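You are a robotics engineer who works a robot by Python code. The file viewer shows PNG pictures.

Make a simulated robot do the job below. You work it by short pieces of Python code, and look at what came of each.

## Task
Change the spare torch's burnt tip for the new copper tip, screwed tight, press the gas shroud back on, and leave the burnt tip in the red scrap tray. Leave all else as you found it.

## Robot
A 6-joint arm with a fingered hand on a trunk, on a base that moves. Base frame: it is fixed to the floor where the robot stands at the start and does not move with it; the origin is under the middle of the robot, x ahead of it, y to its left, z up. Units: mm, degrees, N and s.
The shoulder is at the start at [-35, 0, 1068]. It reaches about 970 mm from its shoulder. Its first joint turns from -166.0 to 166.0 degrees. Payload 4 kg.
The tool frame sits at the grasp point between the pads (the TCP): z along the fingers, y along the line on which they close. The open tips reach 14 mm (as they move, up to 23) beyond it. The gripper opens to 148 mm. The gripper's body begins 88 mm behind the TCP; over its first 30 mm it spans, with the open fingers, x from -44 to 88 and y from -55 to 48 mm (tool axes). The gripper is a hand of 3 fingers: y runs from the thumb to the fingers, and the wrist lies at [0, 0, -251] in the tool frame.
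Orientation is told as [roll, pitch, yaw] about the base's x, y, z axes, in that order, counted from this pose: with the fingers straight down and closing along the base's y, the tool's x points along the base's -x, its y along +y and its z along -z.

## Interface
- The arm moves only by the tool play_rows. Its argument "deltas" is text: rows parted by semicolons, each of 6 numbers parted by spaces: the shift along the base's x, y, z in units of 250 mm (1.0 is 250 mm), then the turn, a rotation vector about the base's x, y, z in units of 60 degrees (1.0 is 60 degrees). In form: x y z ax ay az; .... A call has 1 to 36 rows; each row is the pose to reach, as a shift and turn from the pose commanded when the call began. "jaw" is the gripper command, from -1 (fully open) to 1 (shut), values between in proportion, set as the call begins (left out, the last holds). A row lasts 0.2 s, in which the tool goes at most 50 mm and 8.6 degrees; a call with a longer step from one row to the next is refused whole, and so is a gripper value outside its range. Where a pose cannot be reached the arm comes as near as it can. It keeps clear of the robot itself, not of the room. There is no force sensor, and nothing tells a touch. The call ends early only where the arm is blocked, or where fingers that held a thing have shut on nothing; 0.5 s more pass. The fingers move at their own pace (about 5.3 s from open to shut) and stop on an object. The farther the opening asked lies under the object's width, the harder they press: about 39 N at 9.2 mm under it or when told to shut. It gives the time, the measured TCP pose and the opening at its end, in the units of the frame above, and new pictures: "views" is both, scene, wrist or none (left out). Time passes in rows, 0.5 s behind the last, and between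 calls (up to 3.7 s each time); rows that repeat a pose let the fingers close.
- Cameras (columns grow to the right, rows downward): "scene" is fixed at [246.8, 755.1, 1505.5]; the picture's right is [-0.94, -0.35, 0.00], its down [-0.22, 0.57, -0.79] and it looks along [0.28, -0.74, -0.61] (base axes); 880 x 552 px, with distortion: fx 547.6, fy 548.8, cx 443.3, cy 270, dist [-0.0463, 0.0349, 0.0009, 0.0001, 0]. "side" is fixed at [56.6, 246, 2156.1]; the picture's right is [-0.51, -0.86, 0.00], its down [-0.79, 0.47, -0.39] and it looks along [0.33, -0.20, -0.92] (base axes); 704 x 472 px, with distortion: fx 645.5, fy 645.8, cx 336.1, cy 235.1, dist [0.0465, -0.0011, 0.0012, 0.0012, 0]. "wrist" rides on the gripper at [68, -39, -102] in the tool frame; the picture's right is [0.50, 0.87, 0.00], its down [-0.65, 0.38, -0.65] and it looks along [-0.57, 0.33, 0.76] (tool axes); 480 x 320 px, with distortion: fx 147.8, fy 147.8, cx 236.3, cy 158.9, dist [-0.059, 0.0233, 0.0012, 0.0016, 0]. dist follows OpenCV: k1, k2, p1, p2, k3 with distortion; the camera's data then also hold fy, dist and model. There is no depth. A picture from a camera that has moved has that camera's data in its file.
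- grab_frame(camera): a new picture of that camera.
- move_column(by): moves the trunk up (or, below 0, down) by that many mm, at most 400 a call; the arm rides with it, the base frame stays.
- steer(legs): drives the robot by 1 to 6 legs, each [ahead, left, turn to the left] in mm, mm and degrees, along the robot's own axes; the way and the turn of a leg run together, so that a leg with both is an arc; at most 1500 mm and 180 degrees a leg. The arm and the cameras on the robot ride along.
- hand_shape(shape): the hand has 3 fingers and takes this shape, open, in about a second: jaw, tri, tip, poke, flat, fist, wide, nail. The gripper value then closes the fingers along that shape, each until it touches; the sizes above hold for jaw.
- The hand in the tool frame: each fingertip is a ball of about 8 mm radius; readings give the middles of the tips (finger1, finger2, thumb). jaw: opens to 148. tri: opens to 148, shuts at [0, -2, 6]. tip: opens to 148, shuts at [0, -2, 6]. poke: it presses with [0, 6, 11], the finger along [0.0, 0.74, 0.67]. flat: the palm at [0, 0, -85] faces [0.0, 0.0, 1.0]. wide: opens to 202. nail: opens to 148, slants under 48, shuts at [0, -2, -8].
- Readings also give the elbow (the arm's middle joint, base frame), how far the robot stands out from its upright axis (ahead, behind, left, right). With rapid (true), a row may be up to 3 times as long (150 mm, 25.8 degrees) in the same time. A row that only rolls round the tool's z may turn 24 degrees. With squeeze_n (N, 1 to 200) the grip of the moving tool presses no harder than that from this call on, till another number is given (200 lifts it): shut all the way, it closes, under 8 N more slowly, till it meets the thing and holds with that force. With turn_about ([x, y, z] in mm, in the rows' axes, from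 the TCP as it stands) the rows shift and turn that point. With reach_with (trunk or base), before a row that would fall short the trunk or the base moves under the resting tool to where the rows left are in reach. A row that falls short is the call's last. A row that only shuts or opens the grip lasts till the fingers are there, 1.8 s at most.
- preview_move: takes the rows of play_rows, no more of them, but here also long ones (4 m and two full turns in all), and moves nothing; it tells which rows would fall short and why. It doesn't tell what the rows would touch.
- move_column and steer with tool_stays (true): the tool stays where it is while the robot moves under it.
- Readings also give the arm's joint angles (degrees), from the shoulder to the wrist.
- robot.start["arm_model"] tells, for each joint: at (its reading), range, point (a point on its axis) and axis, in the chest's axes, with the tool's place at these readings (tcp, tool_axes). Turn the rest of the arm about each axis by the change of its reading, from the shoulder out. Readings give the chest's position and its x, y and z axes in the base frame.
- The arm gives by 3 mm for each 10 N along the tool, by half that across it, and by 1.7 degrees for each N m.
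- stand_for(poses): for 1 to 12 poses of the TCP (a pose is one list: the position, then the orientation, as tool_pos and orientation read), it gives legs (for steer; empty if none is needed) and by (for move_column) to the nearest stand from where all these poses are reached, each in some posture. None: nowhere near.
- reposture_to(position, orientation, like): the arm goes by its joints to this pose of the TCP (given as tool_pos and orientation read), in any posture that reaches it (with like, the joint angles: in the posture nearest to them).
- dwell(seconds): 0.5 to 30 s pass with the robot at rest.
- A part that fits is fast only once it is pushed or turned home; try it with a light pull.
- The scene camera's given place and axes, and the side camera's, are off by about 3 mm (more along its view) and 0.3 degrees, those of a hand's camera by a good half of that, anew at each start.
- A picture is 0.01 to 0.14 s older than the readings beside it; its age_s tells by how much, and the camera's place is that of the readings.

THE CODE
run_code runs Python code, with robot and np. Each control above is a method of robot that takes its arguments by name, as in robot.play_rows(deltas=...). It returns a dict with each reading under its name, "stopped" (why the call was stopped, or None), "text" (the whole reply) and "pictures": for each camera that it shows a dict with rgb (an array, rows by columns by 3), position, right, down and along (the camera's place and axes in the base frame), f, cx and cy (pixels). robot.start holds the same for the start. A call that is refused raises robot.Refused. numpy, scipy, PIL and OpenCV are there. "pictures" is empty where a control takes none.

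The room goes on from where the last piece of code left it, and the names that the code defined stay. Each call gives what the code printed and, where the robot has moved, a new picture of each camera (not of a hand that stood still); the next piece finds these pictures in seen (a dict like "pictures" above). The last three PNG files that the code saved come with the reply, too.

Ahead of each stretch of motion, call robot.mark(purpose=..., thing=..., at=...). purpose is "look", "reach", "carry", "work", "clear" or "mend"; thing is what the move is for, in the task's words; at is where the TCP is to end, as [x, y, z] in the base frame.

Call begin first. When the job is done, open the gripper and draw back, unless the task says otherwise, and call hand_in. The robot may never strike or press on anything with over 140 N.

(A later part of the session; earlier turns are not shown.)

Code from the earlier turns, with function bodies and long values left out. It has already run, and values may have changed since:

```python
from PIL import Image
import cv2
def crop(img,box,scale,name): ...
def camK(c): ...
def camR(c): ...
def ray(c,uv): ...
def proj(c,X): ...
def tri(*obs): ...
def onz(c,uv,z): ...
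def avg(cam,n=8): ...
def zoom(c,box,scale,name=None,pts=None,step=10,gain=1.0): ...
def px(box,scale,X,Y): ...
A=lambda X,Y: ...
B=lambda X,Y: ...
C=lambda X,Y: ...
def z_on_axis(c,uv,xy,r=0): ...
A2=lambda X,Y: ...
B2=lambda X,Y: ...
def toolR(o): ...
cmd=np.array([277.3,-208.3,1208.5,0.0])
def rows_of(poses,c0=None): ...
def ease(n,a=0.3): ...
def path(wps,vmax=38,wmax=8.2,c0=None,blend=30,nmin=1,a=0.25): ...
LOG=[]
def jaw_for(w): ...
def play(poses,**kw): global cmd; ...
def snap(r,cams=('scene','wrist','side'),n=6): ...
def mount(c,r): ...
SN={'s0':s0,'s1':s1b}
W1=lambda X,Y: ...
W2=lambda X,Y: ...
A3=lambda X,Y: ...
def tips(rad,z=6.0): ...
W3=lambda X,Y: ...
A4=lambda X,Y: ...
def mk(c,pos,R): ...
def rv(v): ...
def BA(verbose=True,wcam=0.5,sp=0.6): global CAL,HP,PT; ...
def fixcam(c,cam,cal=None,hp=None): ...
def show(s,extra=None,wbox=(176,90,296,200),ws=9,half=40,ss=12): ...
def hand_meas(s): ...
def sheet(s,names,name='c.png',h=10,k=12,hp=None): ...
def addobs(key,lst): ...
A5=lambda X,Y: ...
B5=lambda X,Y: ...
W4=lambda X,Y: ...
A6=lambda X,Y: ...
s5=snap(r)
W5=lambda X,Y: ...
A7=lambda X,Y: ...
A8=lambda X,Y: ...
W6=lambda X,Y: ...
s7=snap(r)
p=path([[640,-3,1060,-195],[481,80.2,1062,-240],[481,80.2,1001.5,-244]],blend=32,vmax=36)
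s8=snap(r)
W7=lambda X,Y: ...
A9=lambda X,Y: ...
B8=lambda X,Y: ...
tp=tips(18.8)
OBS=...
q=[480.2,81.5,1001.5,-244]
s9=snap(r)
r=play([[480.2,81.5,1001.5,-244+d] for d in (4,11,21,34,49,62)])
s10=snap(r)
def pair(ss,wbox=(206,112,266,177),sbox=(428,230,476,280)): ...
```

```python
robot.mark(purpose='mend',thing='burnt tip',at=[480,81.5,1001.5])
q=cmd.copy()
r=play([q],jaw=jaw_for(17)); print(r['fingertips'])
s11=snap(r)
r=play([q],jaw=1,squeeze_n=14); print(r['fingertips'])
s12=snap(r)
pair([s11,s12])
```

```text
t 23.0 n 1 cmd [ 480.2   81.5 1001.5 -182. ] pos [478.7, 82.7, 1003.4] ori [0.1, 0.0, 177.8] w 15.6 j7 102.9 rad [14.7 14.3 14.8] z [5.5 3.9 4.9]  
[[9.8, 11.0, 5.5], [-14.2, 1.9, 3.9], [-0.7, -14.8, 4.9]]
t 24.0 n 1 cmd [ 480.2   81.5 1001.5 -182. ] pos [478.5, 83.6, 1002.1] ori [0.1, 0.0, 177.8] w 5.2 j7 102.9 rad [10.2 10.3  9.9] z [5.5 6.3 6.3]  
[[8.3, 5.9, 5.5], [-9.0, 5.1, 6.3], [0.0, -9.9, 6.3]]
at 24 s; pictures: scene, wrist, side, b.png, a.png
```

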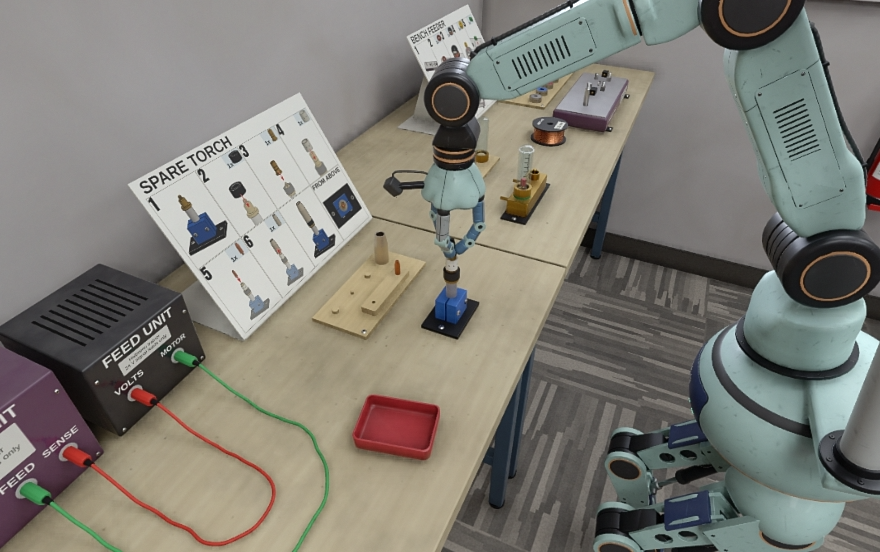

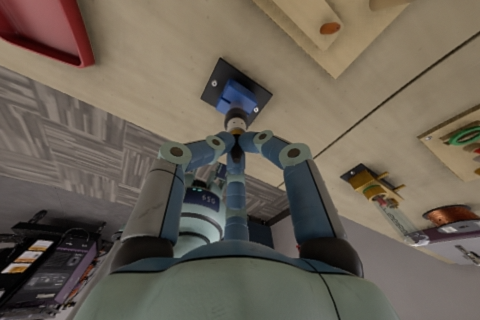

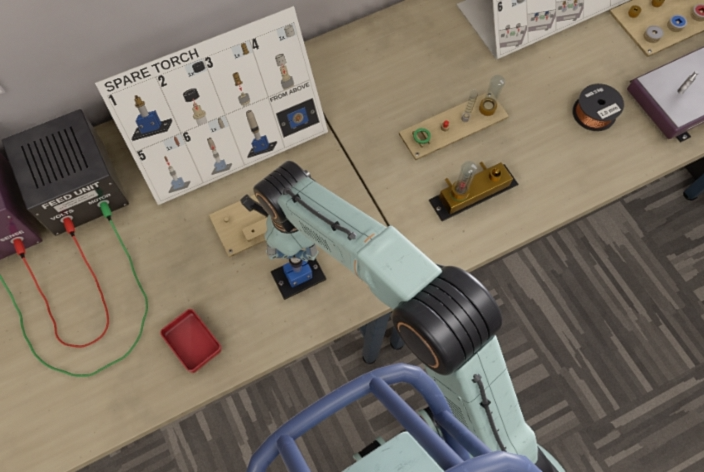

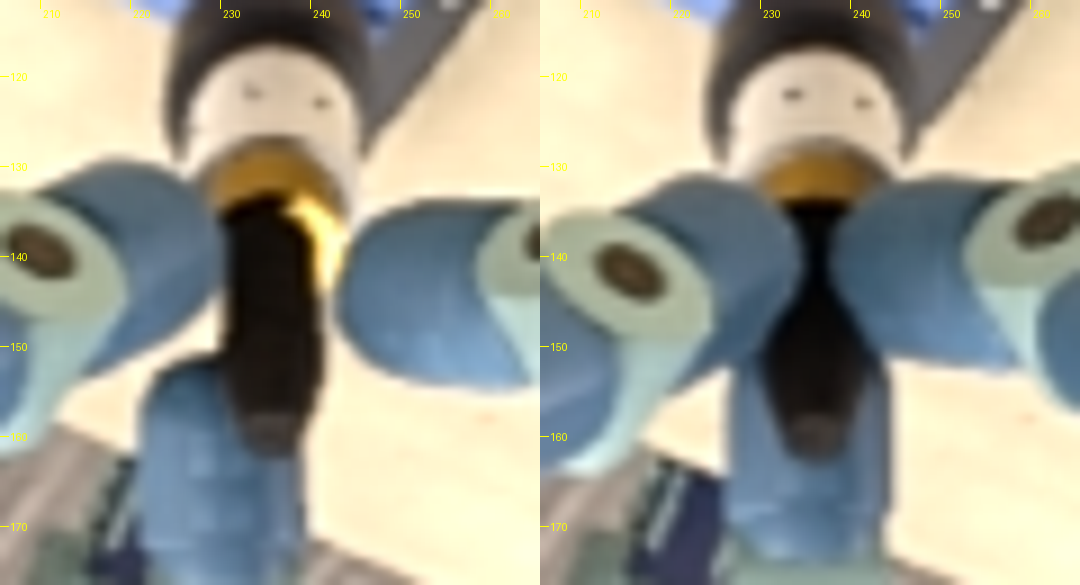

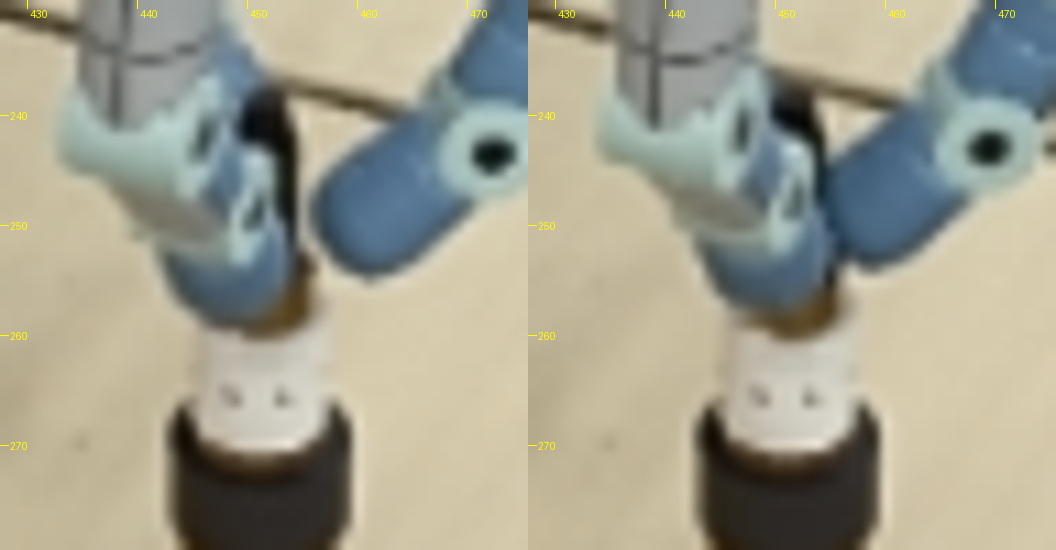

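```python
robot.mark(purpose='work',thing='burnt tip',at=[480,81.5,1001.5])
def fing(r):
    ft=np.array(r['fingertips']); az=np.radians([30,150,-90])
    rad=ft[:,0]*np.cos(az)+ft[:,1]*np.sin(az); tan=-ft[:,0]*np.sin(az)+ft[:,1]*np.cos(az)
    print('   radial',rad.round(1),'tang',tan.round(1)); return rad,tan
r=play([[480.2,81.5,1001.5,-182+d] for d in (6,16,26,32)]); fing(r)
s13=snap(r)
pair([s12,s13])
```

```text
t 25.7 n 4 cmd [ 480.2   81.5 1001.5 -150. ] pos [480.0, 83.5, 1002.8] ori [0.0, 0.0, -150.0] w 4.9 j7 70.8 rad [9.8 9.9 9.9] z [5.4 6.1 6.3]  
   radial [9.4 9.2 9.9] tang [ 2.5  3.6 -0. ]
at 26 s; pictures: scene, wrist, side, b.png, a.png
```

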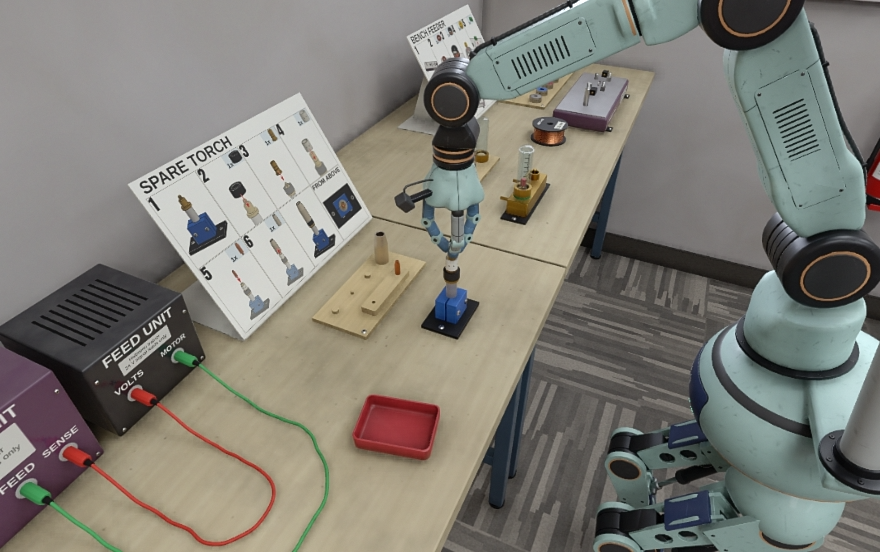

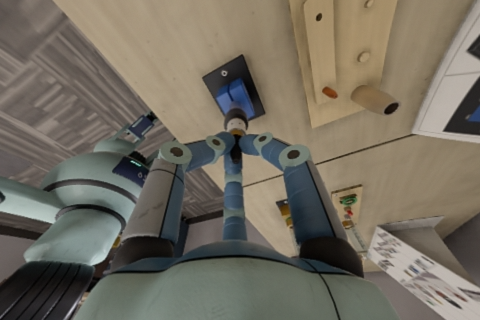

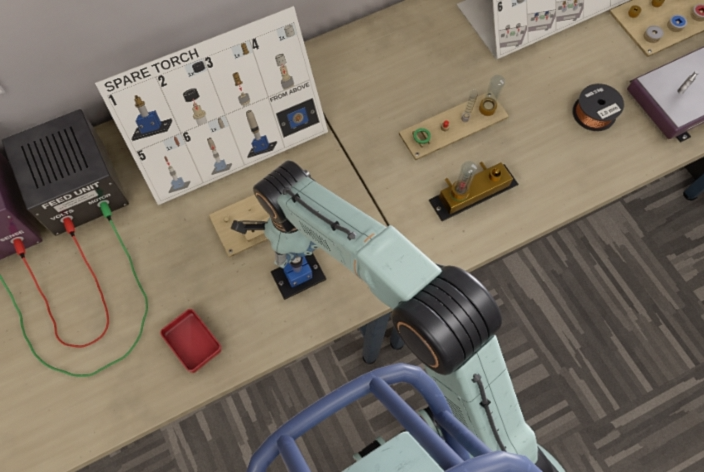

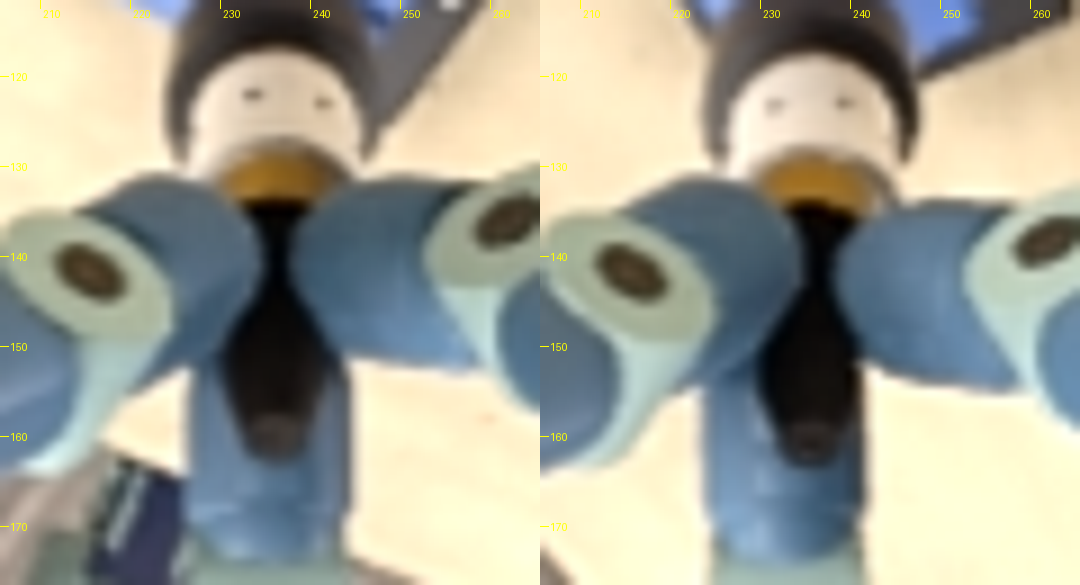

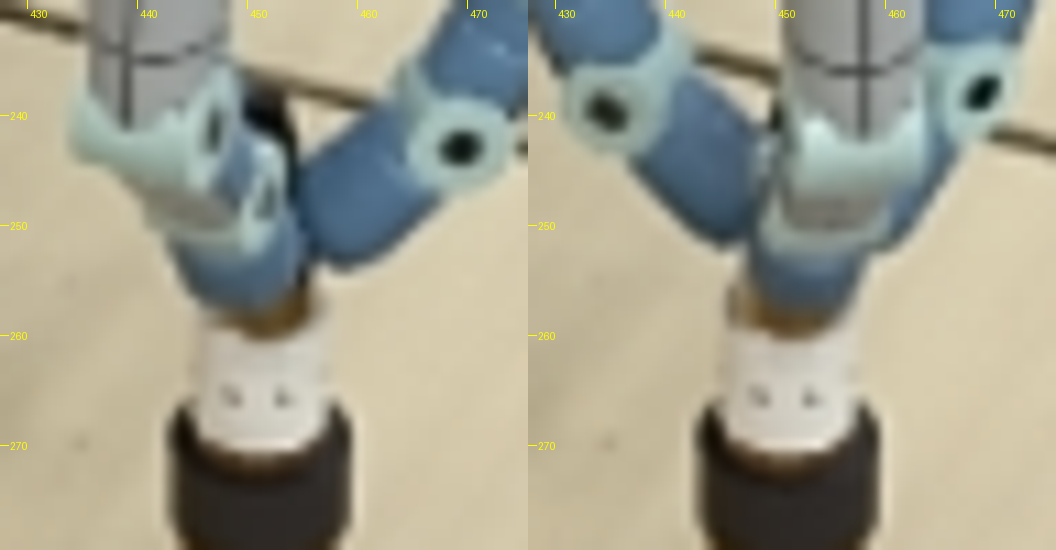

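```python
def enh(s,box=(224,130,248,168),k=10,lo=5,hi=70):
    a=s['wrist']['rgb']; c={'rgb':(a-lo)/(hi-lo)*255}; return zoom(c,box,k,step=1000)
ims=[enh(s) for s in (s8,s9,s11,s12,s13)]
im=Image.new('RGB',(240*5,380)); [im.paste(i,(240*k,0)) for k,i in enumerate(ims)]; im.save('a.png')
zoom(s13['wrist'],(300,60,410,130),9,'b.png',gain=1.3)
Image.fromarray(np.clip(s7['wrist']['rgb']*1.3,0,255).astype(np.uint8)).resize((1200,800),Image.BICUBIC).save('c.png')
for l in LOG[-5:]: print(l[1]['text'],'\n')
```

```text
time: 20.0
tool_pos: [479.1, 83.2, 1003.3]
orientation: [0.1, 0.1, 116.2]
gripper_width: 5.6
shape: jaw
fingertips: [[8.5, 5.2, 4.8], [-7.5, 4.7, 4.5], [-0.5, -10.3, 6.2]]
joint angles: [-10.0, 16.6, 0.0, 92.5, -2.1, 61.2, 164.6]
elbow: [163.6, 24.5, 1388.8]
joints allow a turn about the tool's z of: [0.0, -330.0]
trunk travel left (down, up): [-220.0, 97.0]
robot x, y, heading: [2.0, -2.6, 0.0]
stands out: [572.0, 304.0, 334.0, 260.0]
chest position: [-64.8, 0.1, 1072.9]
chest axes: [[0.9853, 0.0, -0.1709], [0.0, 1.0, -0.0001], [0.1709, 0.0001, 0.9853]] 

time: 21.7
tool_pos: [482.2, 84.5, 1001.1]
orientation: [0.0, 0.2, 178.2]
gripper_width: 5.4
shape: jaw
fingertips: [[-1.5, 11.4, 3.5], [-8.2, -8.3, 1.3], [0.0, -8.0, 4.2]]
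joint angles: [-10.0, 16.8, 0.0, 92.3, -2.0, 60.8, 102.5]
elbow: [163.7, 24.5, 1386.2]
joints allow a turn about the tool's z of: [70.0, -270.0]
trunk travel left (down, up): [-220.0, 97.0]
robot x, y, heading: [2.1, -2.5, 0.0]
stands out: [578.0, 303.0, 335.0, 260.0]
chest position: [-63.1, 1.6, 1073.9]
chest axes: [[0.9851, 0.0, -0.1719], [-0.0001, 1.0, -0.0004], [0.1719, 0.0004, 0.9851]] 

time: 23.0
tool_pos: [478.7, 82.7, 1003.4]
orientation: [0.1, 0.0, 177.8]
gripper_width: 15.6
shape: jaw
fingertips: [[9.8, 11.0, 5.5], [-14.2, 1.9, 3.9], [-0.7, -14.8, 4.9]]
joint angles: [-10.0, 16.6, 0.0, 92.5, -2.1, 61.3, 102.9]
elbow: [160.7, 24.9, 1387.4]
joints allow a turn about the tool's z of: [70.0, -270.0]
trunk travel left (down, up): [-220.0, 97.0]
robot x, y, heading: [2.0, -2.6, 0.0]
stands out: [575.0, 304.0, 334.0, 260.0]
chest position: [-64.4, 0.2, 1072.8]
chest axes: [[0.9853, 0.0, -0.1708], [0.0, 1.0, 0.0], [0.1708, 0.0, 0.9853]] 

time: 24.0
tool_pos: [478.5, 83.6, 1002.1]
orientation: [0.1, 0.0, 177.8]
gripper_width: 5.2
shape: jaw
fingertips: [[8.3, 5.9, 5.5], [-9.0, 5.1, 6.3], [0.0, -9.9, 6.3]]
joint angles: [-10.0, 16.6, 0.0, 92.6, -2.0, 61.2, 102.9]
elbow: [160.7, 24.9, 1387.4]
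joints allow a turn about the tool's z of: [70.0, -270.0]
trunk travel left (down, up): [-220.0, 97.0]
robot x, y, heading: [2.0, -2.6, 0.0]
stands out: [575.0, 304.0, 334.0, 260.0]
chest position: [-64.3, 0.3, 1072.8]
chest axes: [[0.9853, 0.0, -0.1708], [0.0, 1.0, -0.0001], [0.1708, 0.0001, 0.9853]] 

time: 25.7
tool_pos: [480.0, 83.5, 1002.8]
orientation: [0.0, 0.0, -150.0]
gripper_width: 4.9
shape: jaw
fingertips: [[6.9, 6.9, 5.4], [-9.8, 1.5, 6.1], [0.0, -9.9, 6.3]]
joint angles: [-10.0, 16.7, 0.0, 92.4, -2.1, 61.2, 70.8]
elbow: [161.5, 23.6, 1384.3]
joints allow a turn about the tool's z of: [100.0, -240.0]
trunk travel left (down, up): [-220.0, 97.0]
robot x, y, heading: [2.0, -2.6, 0.0]
stands out: [542.0, 304.0, 334.0, 260.0]
chest position: [-64.3, 0.2, 1072.8]
chest axes: [[0.9853, 0.0, -0.1708], [0.0, 1.0, 0.0], [0.1708, 0.0, 0.9853]]
at 26 s; pictures: a.png, b.png, c.png
```

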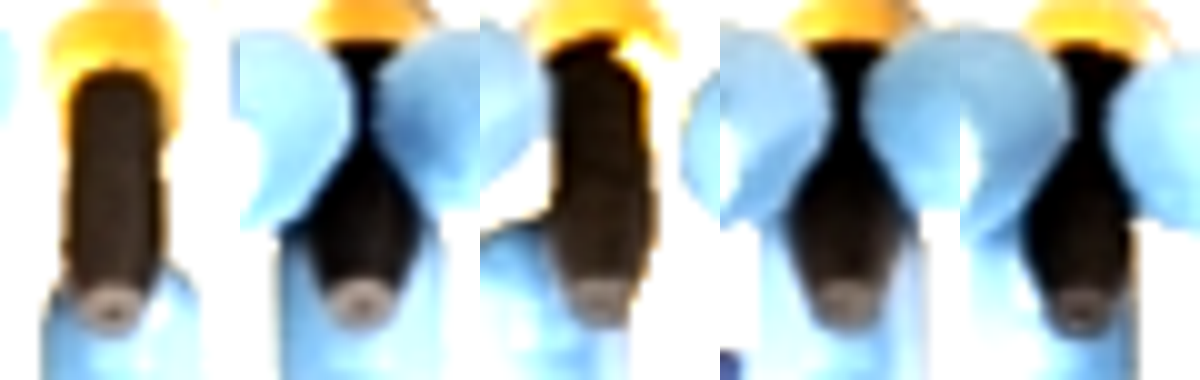

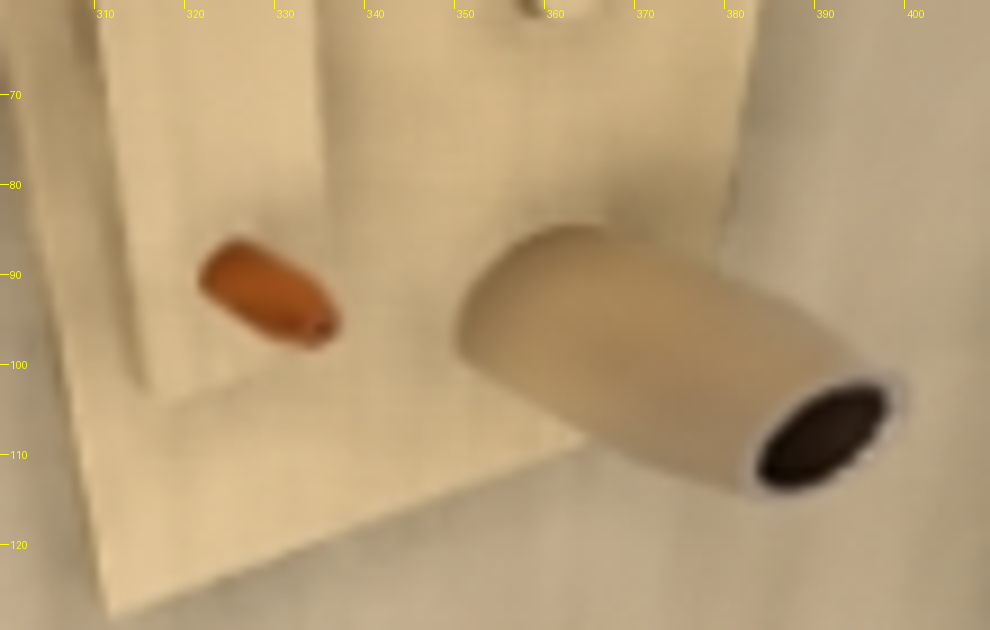

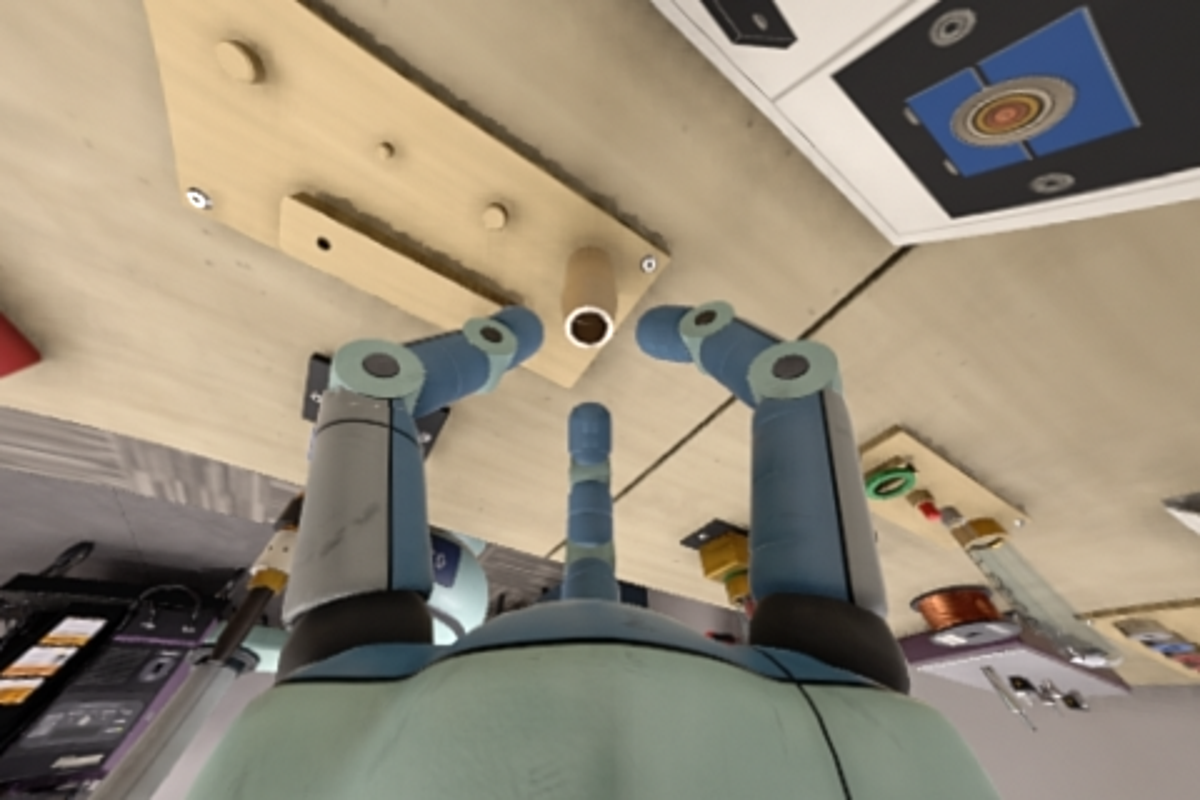

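```python
s13b=snap(r)
pair([s13,s13b])
def shift(a,b,box):
    g=lambda c:cv2.cvtColor(c['rgb'].astype(np.float32),cv2.COLOR_RGB2GRAY)
    A_=g(a)[box[1]:box[3],box[0]:box[2]]; B_=g(b)
    m=8; res=cv2.matchTemplate(B_[box[1]-m:box[3]+m,box[0]-m:box[2]+m],A_,cv2.TM_CCOEFF_NORMED); y,x=np.unravel_index(res.argmax(),res.shape)
    M=np.array([[1,0,box[0]+x-m],[0,1,box[1]+y-m]],np.float32)
    try: cc,M=cv2.findTransformECC(A_,B_,M,cv2.MOTION_TRANSLATION,(3,100,1e-6),None,1)
    except Exception: cc=0
    return (M[:,2]-box[:2]).round(2),round(cc,2)
BX={'f1 dist':(255,131,268,141),'f1 knuck':(286,148,302,160),'th dist':(210,137,222,147),'th knuck':(168,147,184,159),'f2':(227,176,245,200)}
for nm,(a,b) in {'13-13b':(s13,s13b),'12-13':(s12,s13),'9-12':(s9,s12),'9-10':(s9,s10)}.items():
    print(nm,{k:shift(a['wrist'],b['wrist'],v) for k,v in BX.items()})
ims=[zoom(s['wrist'],(100,110,380,280),4,step=1000,gain=1.4) for s in (s12,s10)]
im=Image.new('RGB',(1120,1360)); [im.paste(i,(0,680*k)) for k,i in enumerate(ims)]; im.save('c.png')
```

```text
13-13b {'f1 dist': (array([0.01, 0.  ]), 1.0), 'f1 knuck': (array([0.01, 0.  ]), 1.0), 'th dist': (array([ 0., -0.]), 1.0), 'th knuck': (array([-0.01,  0.  ]), 1.0), 'f2': (array([-0.  ,  0.01]), 1.0)}
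12-13 {'f1 dist': (array([-0.06,  2.21]), 0.96), 'f1 knuck': (array([-0.28,  1.39]), 0.99), 'th dist': (array([0.24, 0.08]), 0.98), 'th knuck': (array([ 0.31, -0.12]), 0.96), 'f2': (array([-1.78, -0.1 ]), 0.95)}
9-12 {'f1 dist': (array([0.52, 0.32]), 0.98), 'f1 knuck': (array([-0.08,  0.43]), 0.99), 'th dist': (array([-0.33, -0.22]), 0.99), 'th knuck': (array([-0.14,  0.  ]), 1.0), 'f2': (array([ 6.48, -0.05]), 0.75)}
9-10 {'f1 dist': (array([-0.59, 10.63]), 0.84), 'f1 knuck': (array([-1.99,  6.8 ]), 0.96), 'th dist': (array([1.88, 1.8 ]), 0.99), 'th knuck': (array([0.75, 0.34]), 0.99), 'f2': (array([-1.53, -2.59]), 0.74)}
at 26 s; pictures: b.png, a.png, c.png
```

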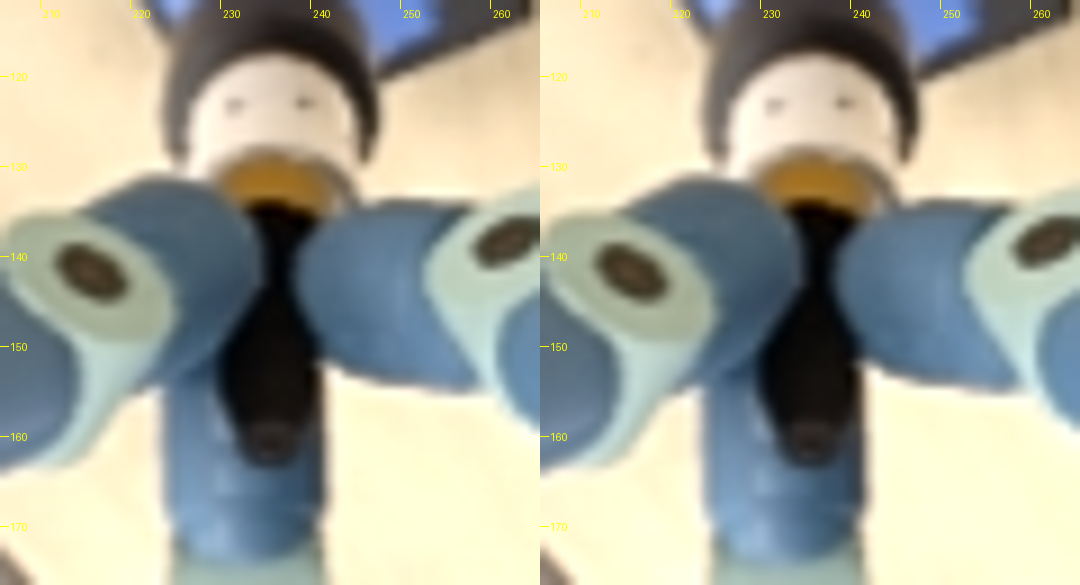

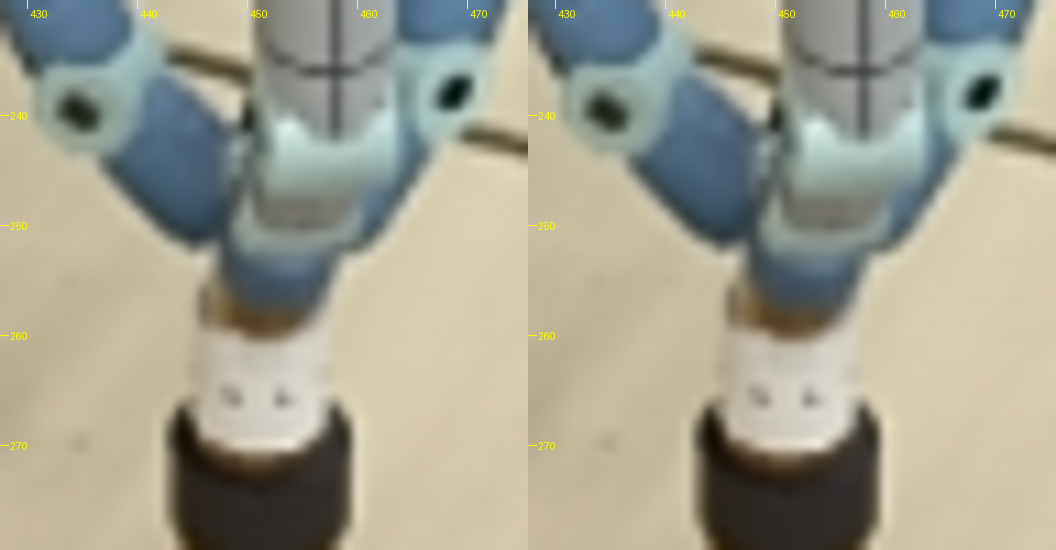

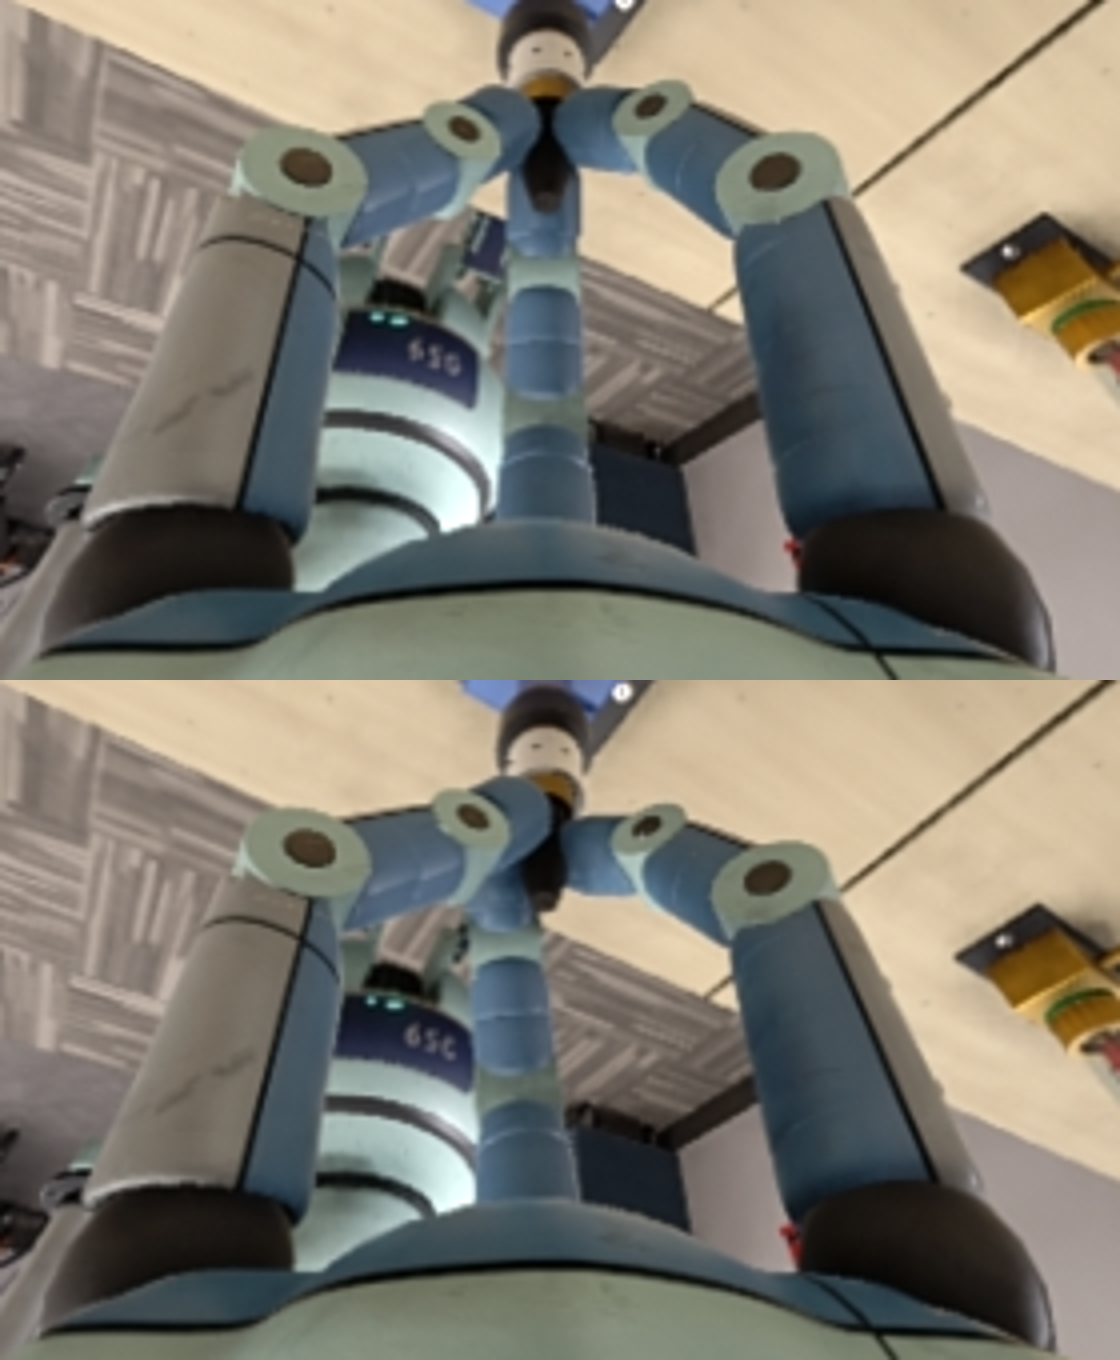

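```python
r=play([[480.2,81.5,1001.5,-150+d] for d in (7,18,29,36)]); fing(r); print(r['chest position'])
s14=snap(r)
pair([s13,s14])
print({k:shift(s12['wrist'],s14['wrist'],v) for k,v in BX.items()})
```

```text
t 27.0 n 4 cmd [ 480.2   81.5 1001.5 -114. ] pos [480.4, 81.0, 1003.3] ori [0.0, -0.3, -113.8] w 5.5 j7 34.5 rad [13.   8.4 10.5] z [5.8 4.1 5.5]  
   radial [11.6  6.5 10.5] tang [-5.9 -5.3 -0.7]
[-64.6, -0.2, 1072.8]
{'f1 dist': (array([-1.58, -5.71]), 0.86), 'f1 knuck': (array([-0.22, -3.59]), 0.98), 'th dist': (array([-0.24, -0.14]), 0.97), 'th knuck': (array([-0.3 , -0.28]), 0.98), 'f2': (array([ 5.29, -1.25]), 0.92)}
at 27 s; pictures: scene, wrist, side, b.png, a.png
```

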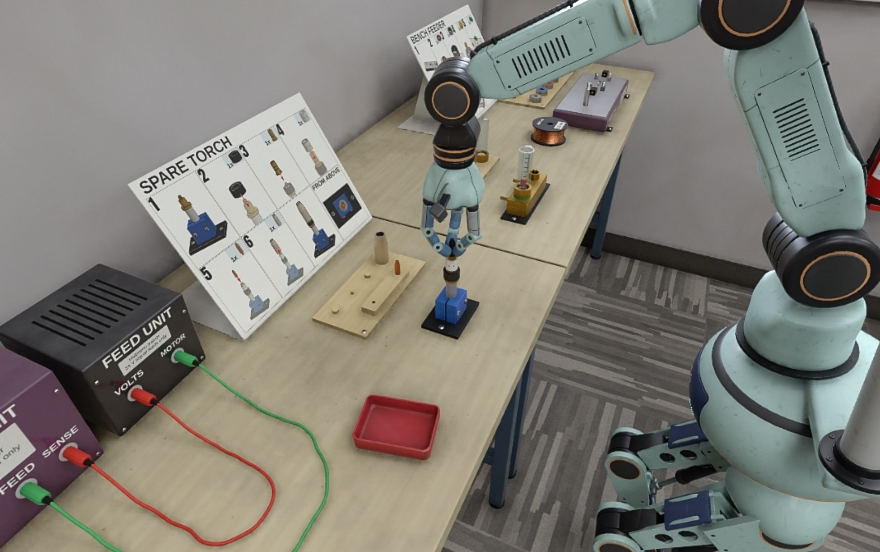

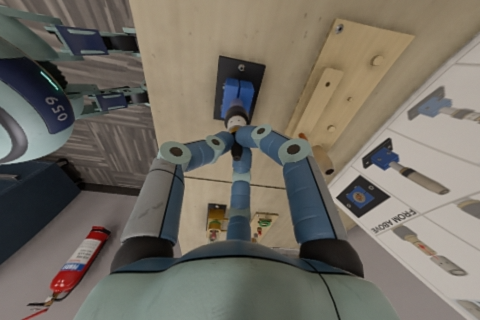

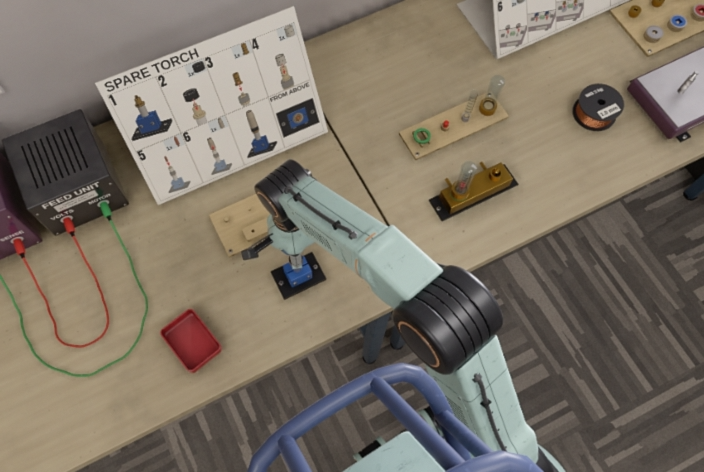

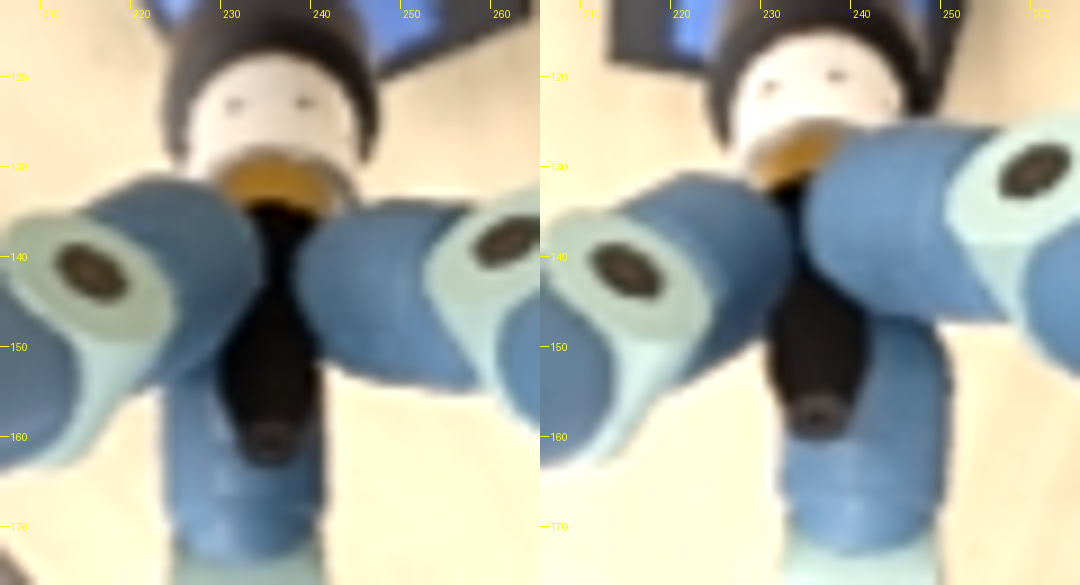

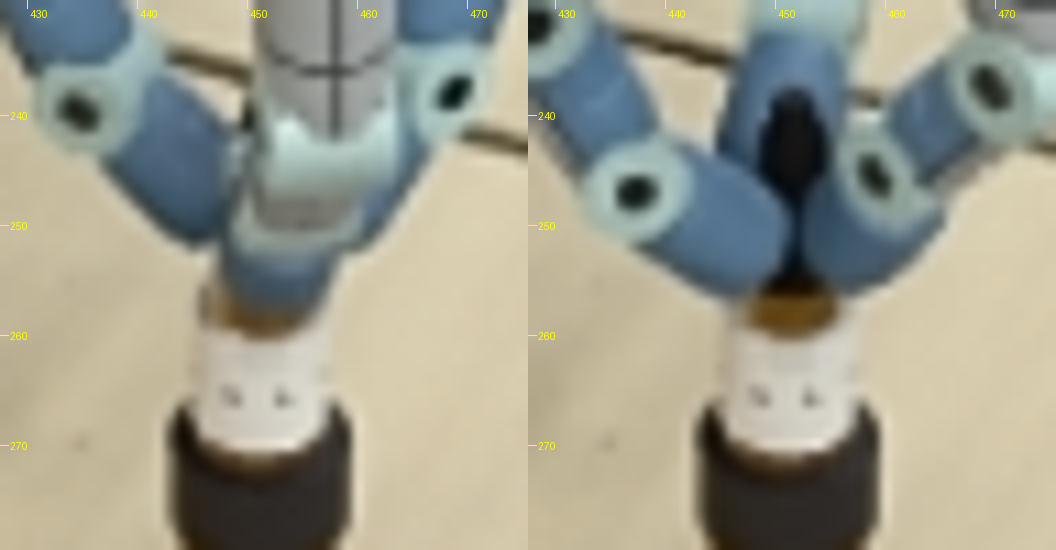

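```python
def spin(y1,dz=0.0,step=22,**kw):
    c=cmd.copy(); D=y1-c[3]; n=int(np.ceil(abs(D)/step))
    while np.diff(np.r_[0,ease(n,min(0.4,1.5/n))]).max()*abs(D)>step: n+=1
    r=play([[c[0],c[1],c[2]+dz*s,c[3]+D*s] for s in ease(n,min(0.4,1.5/n))],**kw); fing(r); print('   chest',r['chest position']); return r
r=spin(19,squeeze_n=7)
s15=snap(r)
pair([s14,s15])
```

```text
t 29.0 n 8 cmd [ 480.2   81.5 1001.5   19. ] pos [479.1, 83.1, 1002.6] ori [0.1, 0.0, 19.2] w 4.7 j7 -98.8 rad [10.1 10.1 10.5] z [6.7 6.8 5.5]  
   radial [ 9.9 10.1 10.5] tang [ 1.8 -0.2 -0.7]
   chest [-64.3, 0.5, 1072.8]
at 29 s; pictures: scene, wrist, side, b.png, a.png
```

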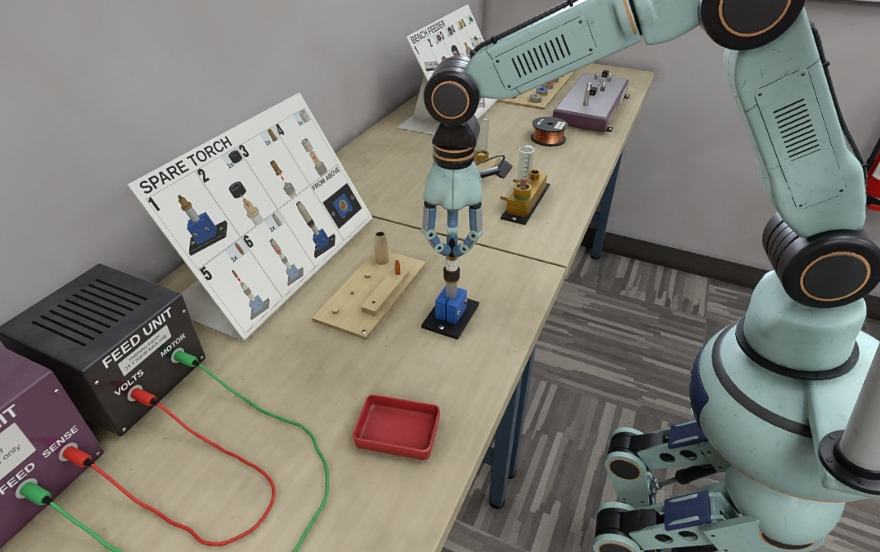

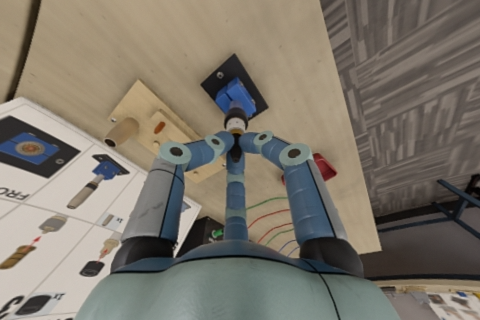

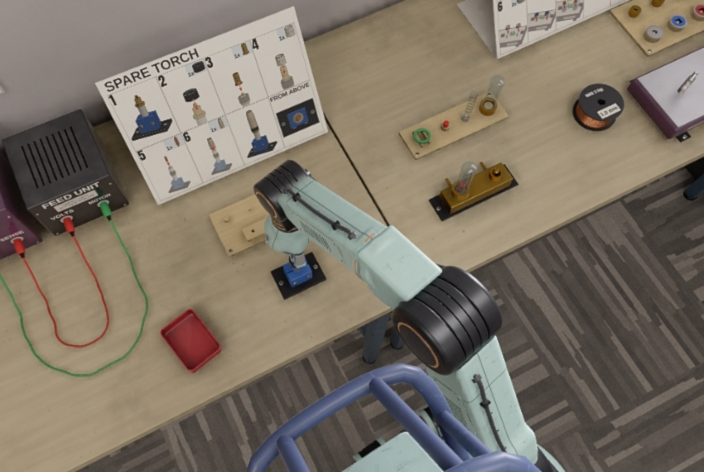

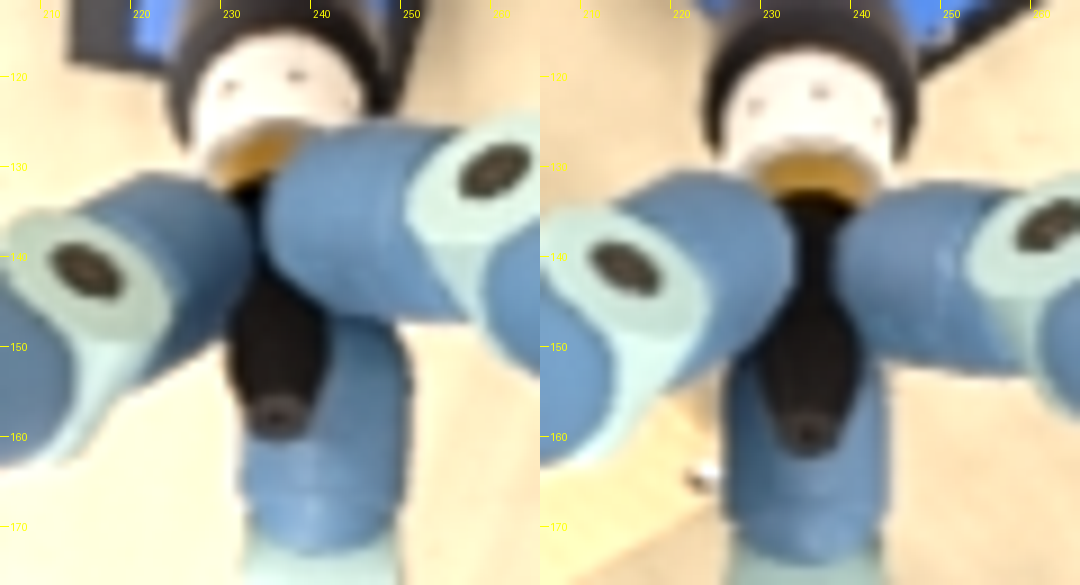

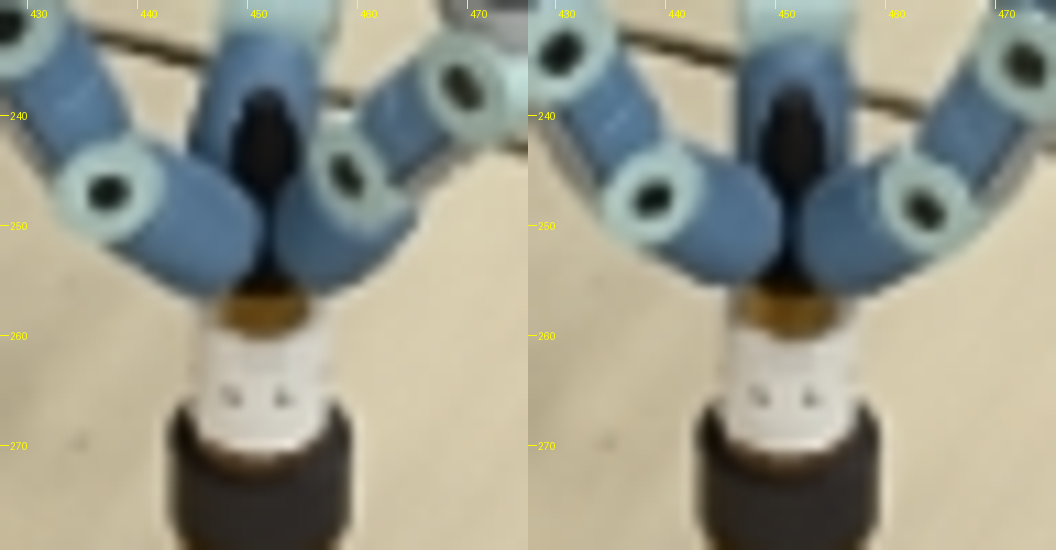

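```python
def topedge(s):
    a=s['scene']['rgb'][232:243,451:453].mean(1)
    g=a@np.array([.3,.59,.11]); l=g
    d=-np.diff(l); k=d.argmax(); w=np.clip(d[k-1:k+3],0,None)
    return round(232.5+float((w*np.arange(k-1,k+3)).sum()/w.sum()),2), g.round(0)
for nm,s in (('5',s5),('7',s7),('8',s8),('9',s9),('14',s14),('15',s15)): print(nm,*topedge(s))
r=spin(87)
s16=snap(r); print('16',*topedge(s16))
pair([s15,s16])
```

```text
5 236.07 [172. 170. 170. 167. 114.  74.  62.  50.  32.  29.  31.]
7 236.08 [172. 171. 170. 167. 114.  74.  61.  49.  31.  30.  31.]
8 235.93 [166. 164. 163. 160.  88.  58.  47.  33.  22.  21.  22.]
9 235.99 [157. 153. 154. 151.  89.  57.  44.  29.  17.  16.  18.]
14 237.9 [123. 102. 102. 103. 104.  94.  48.  31.  17.  17.  17.]
15 237.69 [137. 111. 102. 100.  93.  71.  44.  31.  20.  20.  20.]
t 30.5 n 5 cmd [ 480.2   81.5 1001.5   87. ] pos [478.6, 82.7, 1002.9] ori [0.1, 0.0, 87.3] w 5.7 j7 -166.7 rad [10.5 10.2 10.5] z [5.2 4.9 5.5]  
   radial [10.5 10.1 10.5] tang [ 0.5  1.8 -0.7]
   chest [-64.4, 0.4, 1072.8]
Traceback (most recent call last):
  File "code25", line 9, in <module>
    s16=snap(r); print('16',*topedge(s16))
                             ~~~~~~~^^^^^
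  File "code25", line 6, in topedge
    return round(232.5+float((w*np.arange(k-1,k+3)).sum()/w.sum()),2), g.round(0)
                              ~^~~~~~~~~~~~~~~~~~~
ValueError: operands could not be broadcast together with shapes (2,) (4,)
at 30 s; pictures: scene, wrist, side
```

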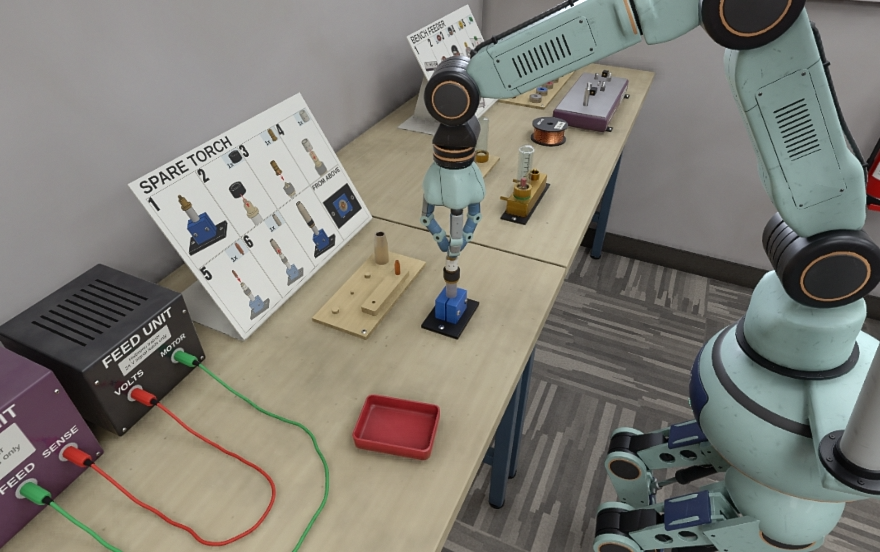

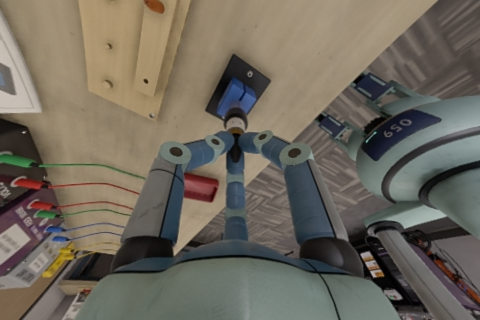

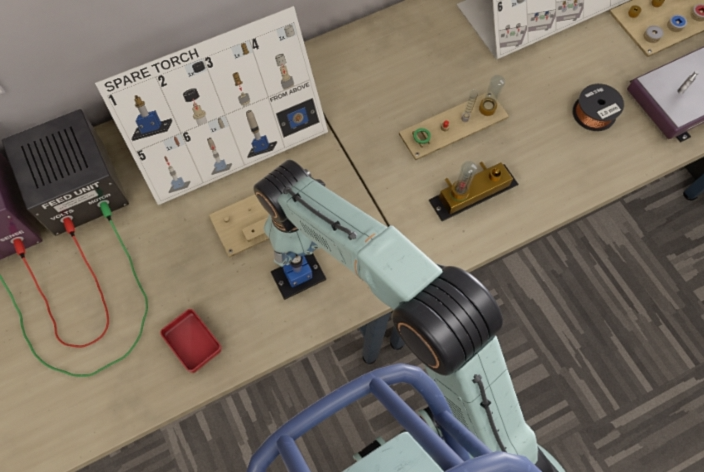

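```python
robot.mark(purpose='work',thing='burnt tip',at=[480,81.5,1001.5])
r=spin(-246,step=23.5,jaw=jaw_for(18))
s17=snap(r)
def prof(s): return (s['scene']['rgb'][230:243,451:453].mean(1)@np.array([.3,.59,.11])).round(0)
print(prof(s8));print(prof(s17))
r=play([cmd.copy()],jaw=1,squeeze_n=8); fing(r)
s18=snap(r)
pair([s8,s17,s18])
```

```text
t 34.6 n 16 cmd [ 480.2   81.5 1001.5 -246. ] pos [479.3, 83.0, 1003.9] ori [0.0, 0.1, 114.1] w 16.8 j7 166.6 rad [16.3 18.2 17. ] z [6.5 6.8 5.4]  
   radial [16.3 18.2 17. ] tang [ 0.6 -0.5 -0.3]
   chest [-64.4, 0.2, 1072.8]
[168. 168. 166. 164. 163. 160.  88.  58.  47.  33.  22.  21.  22.]
[169. 167. 166. 164. 164. 162.  97.  56.  46.  32.  20.  20.  22.]
t 35.7 n 1 cmd [ 480.2   81.5 1001.5 -246. ] pos [479.7, 83.4, 1003.4] ori [0.0, 0.1, 114.2] w 4.7 j7 166.6 rad [10.1 11.9 11.7] z [6.1 6.5 5.7]  
   radial [10.1 11.9 11.7] tang [0.4 0.3 0.6]
at 36 s; pictures: scene, wrist, side, b.png, a.png
```

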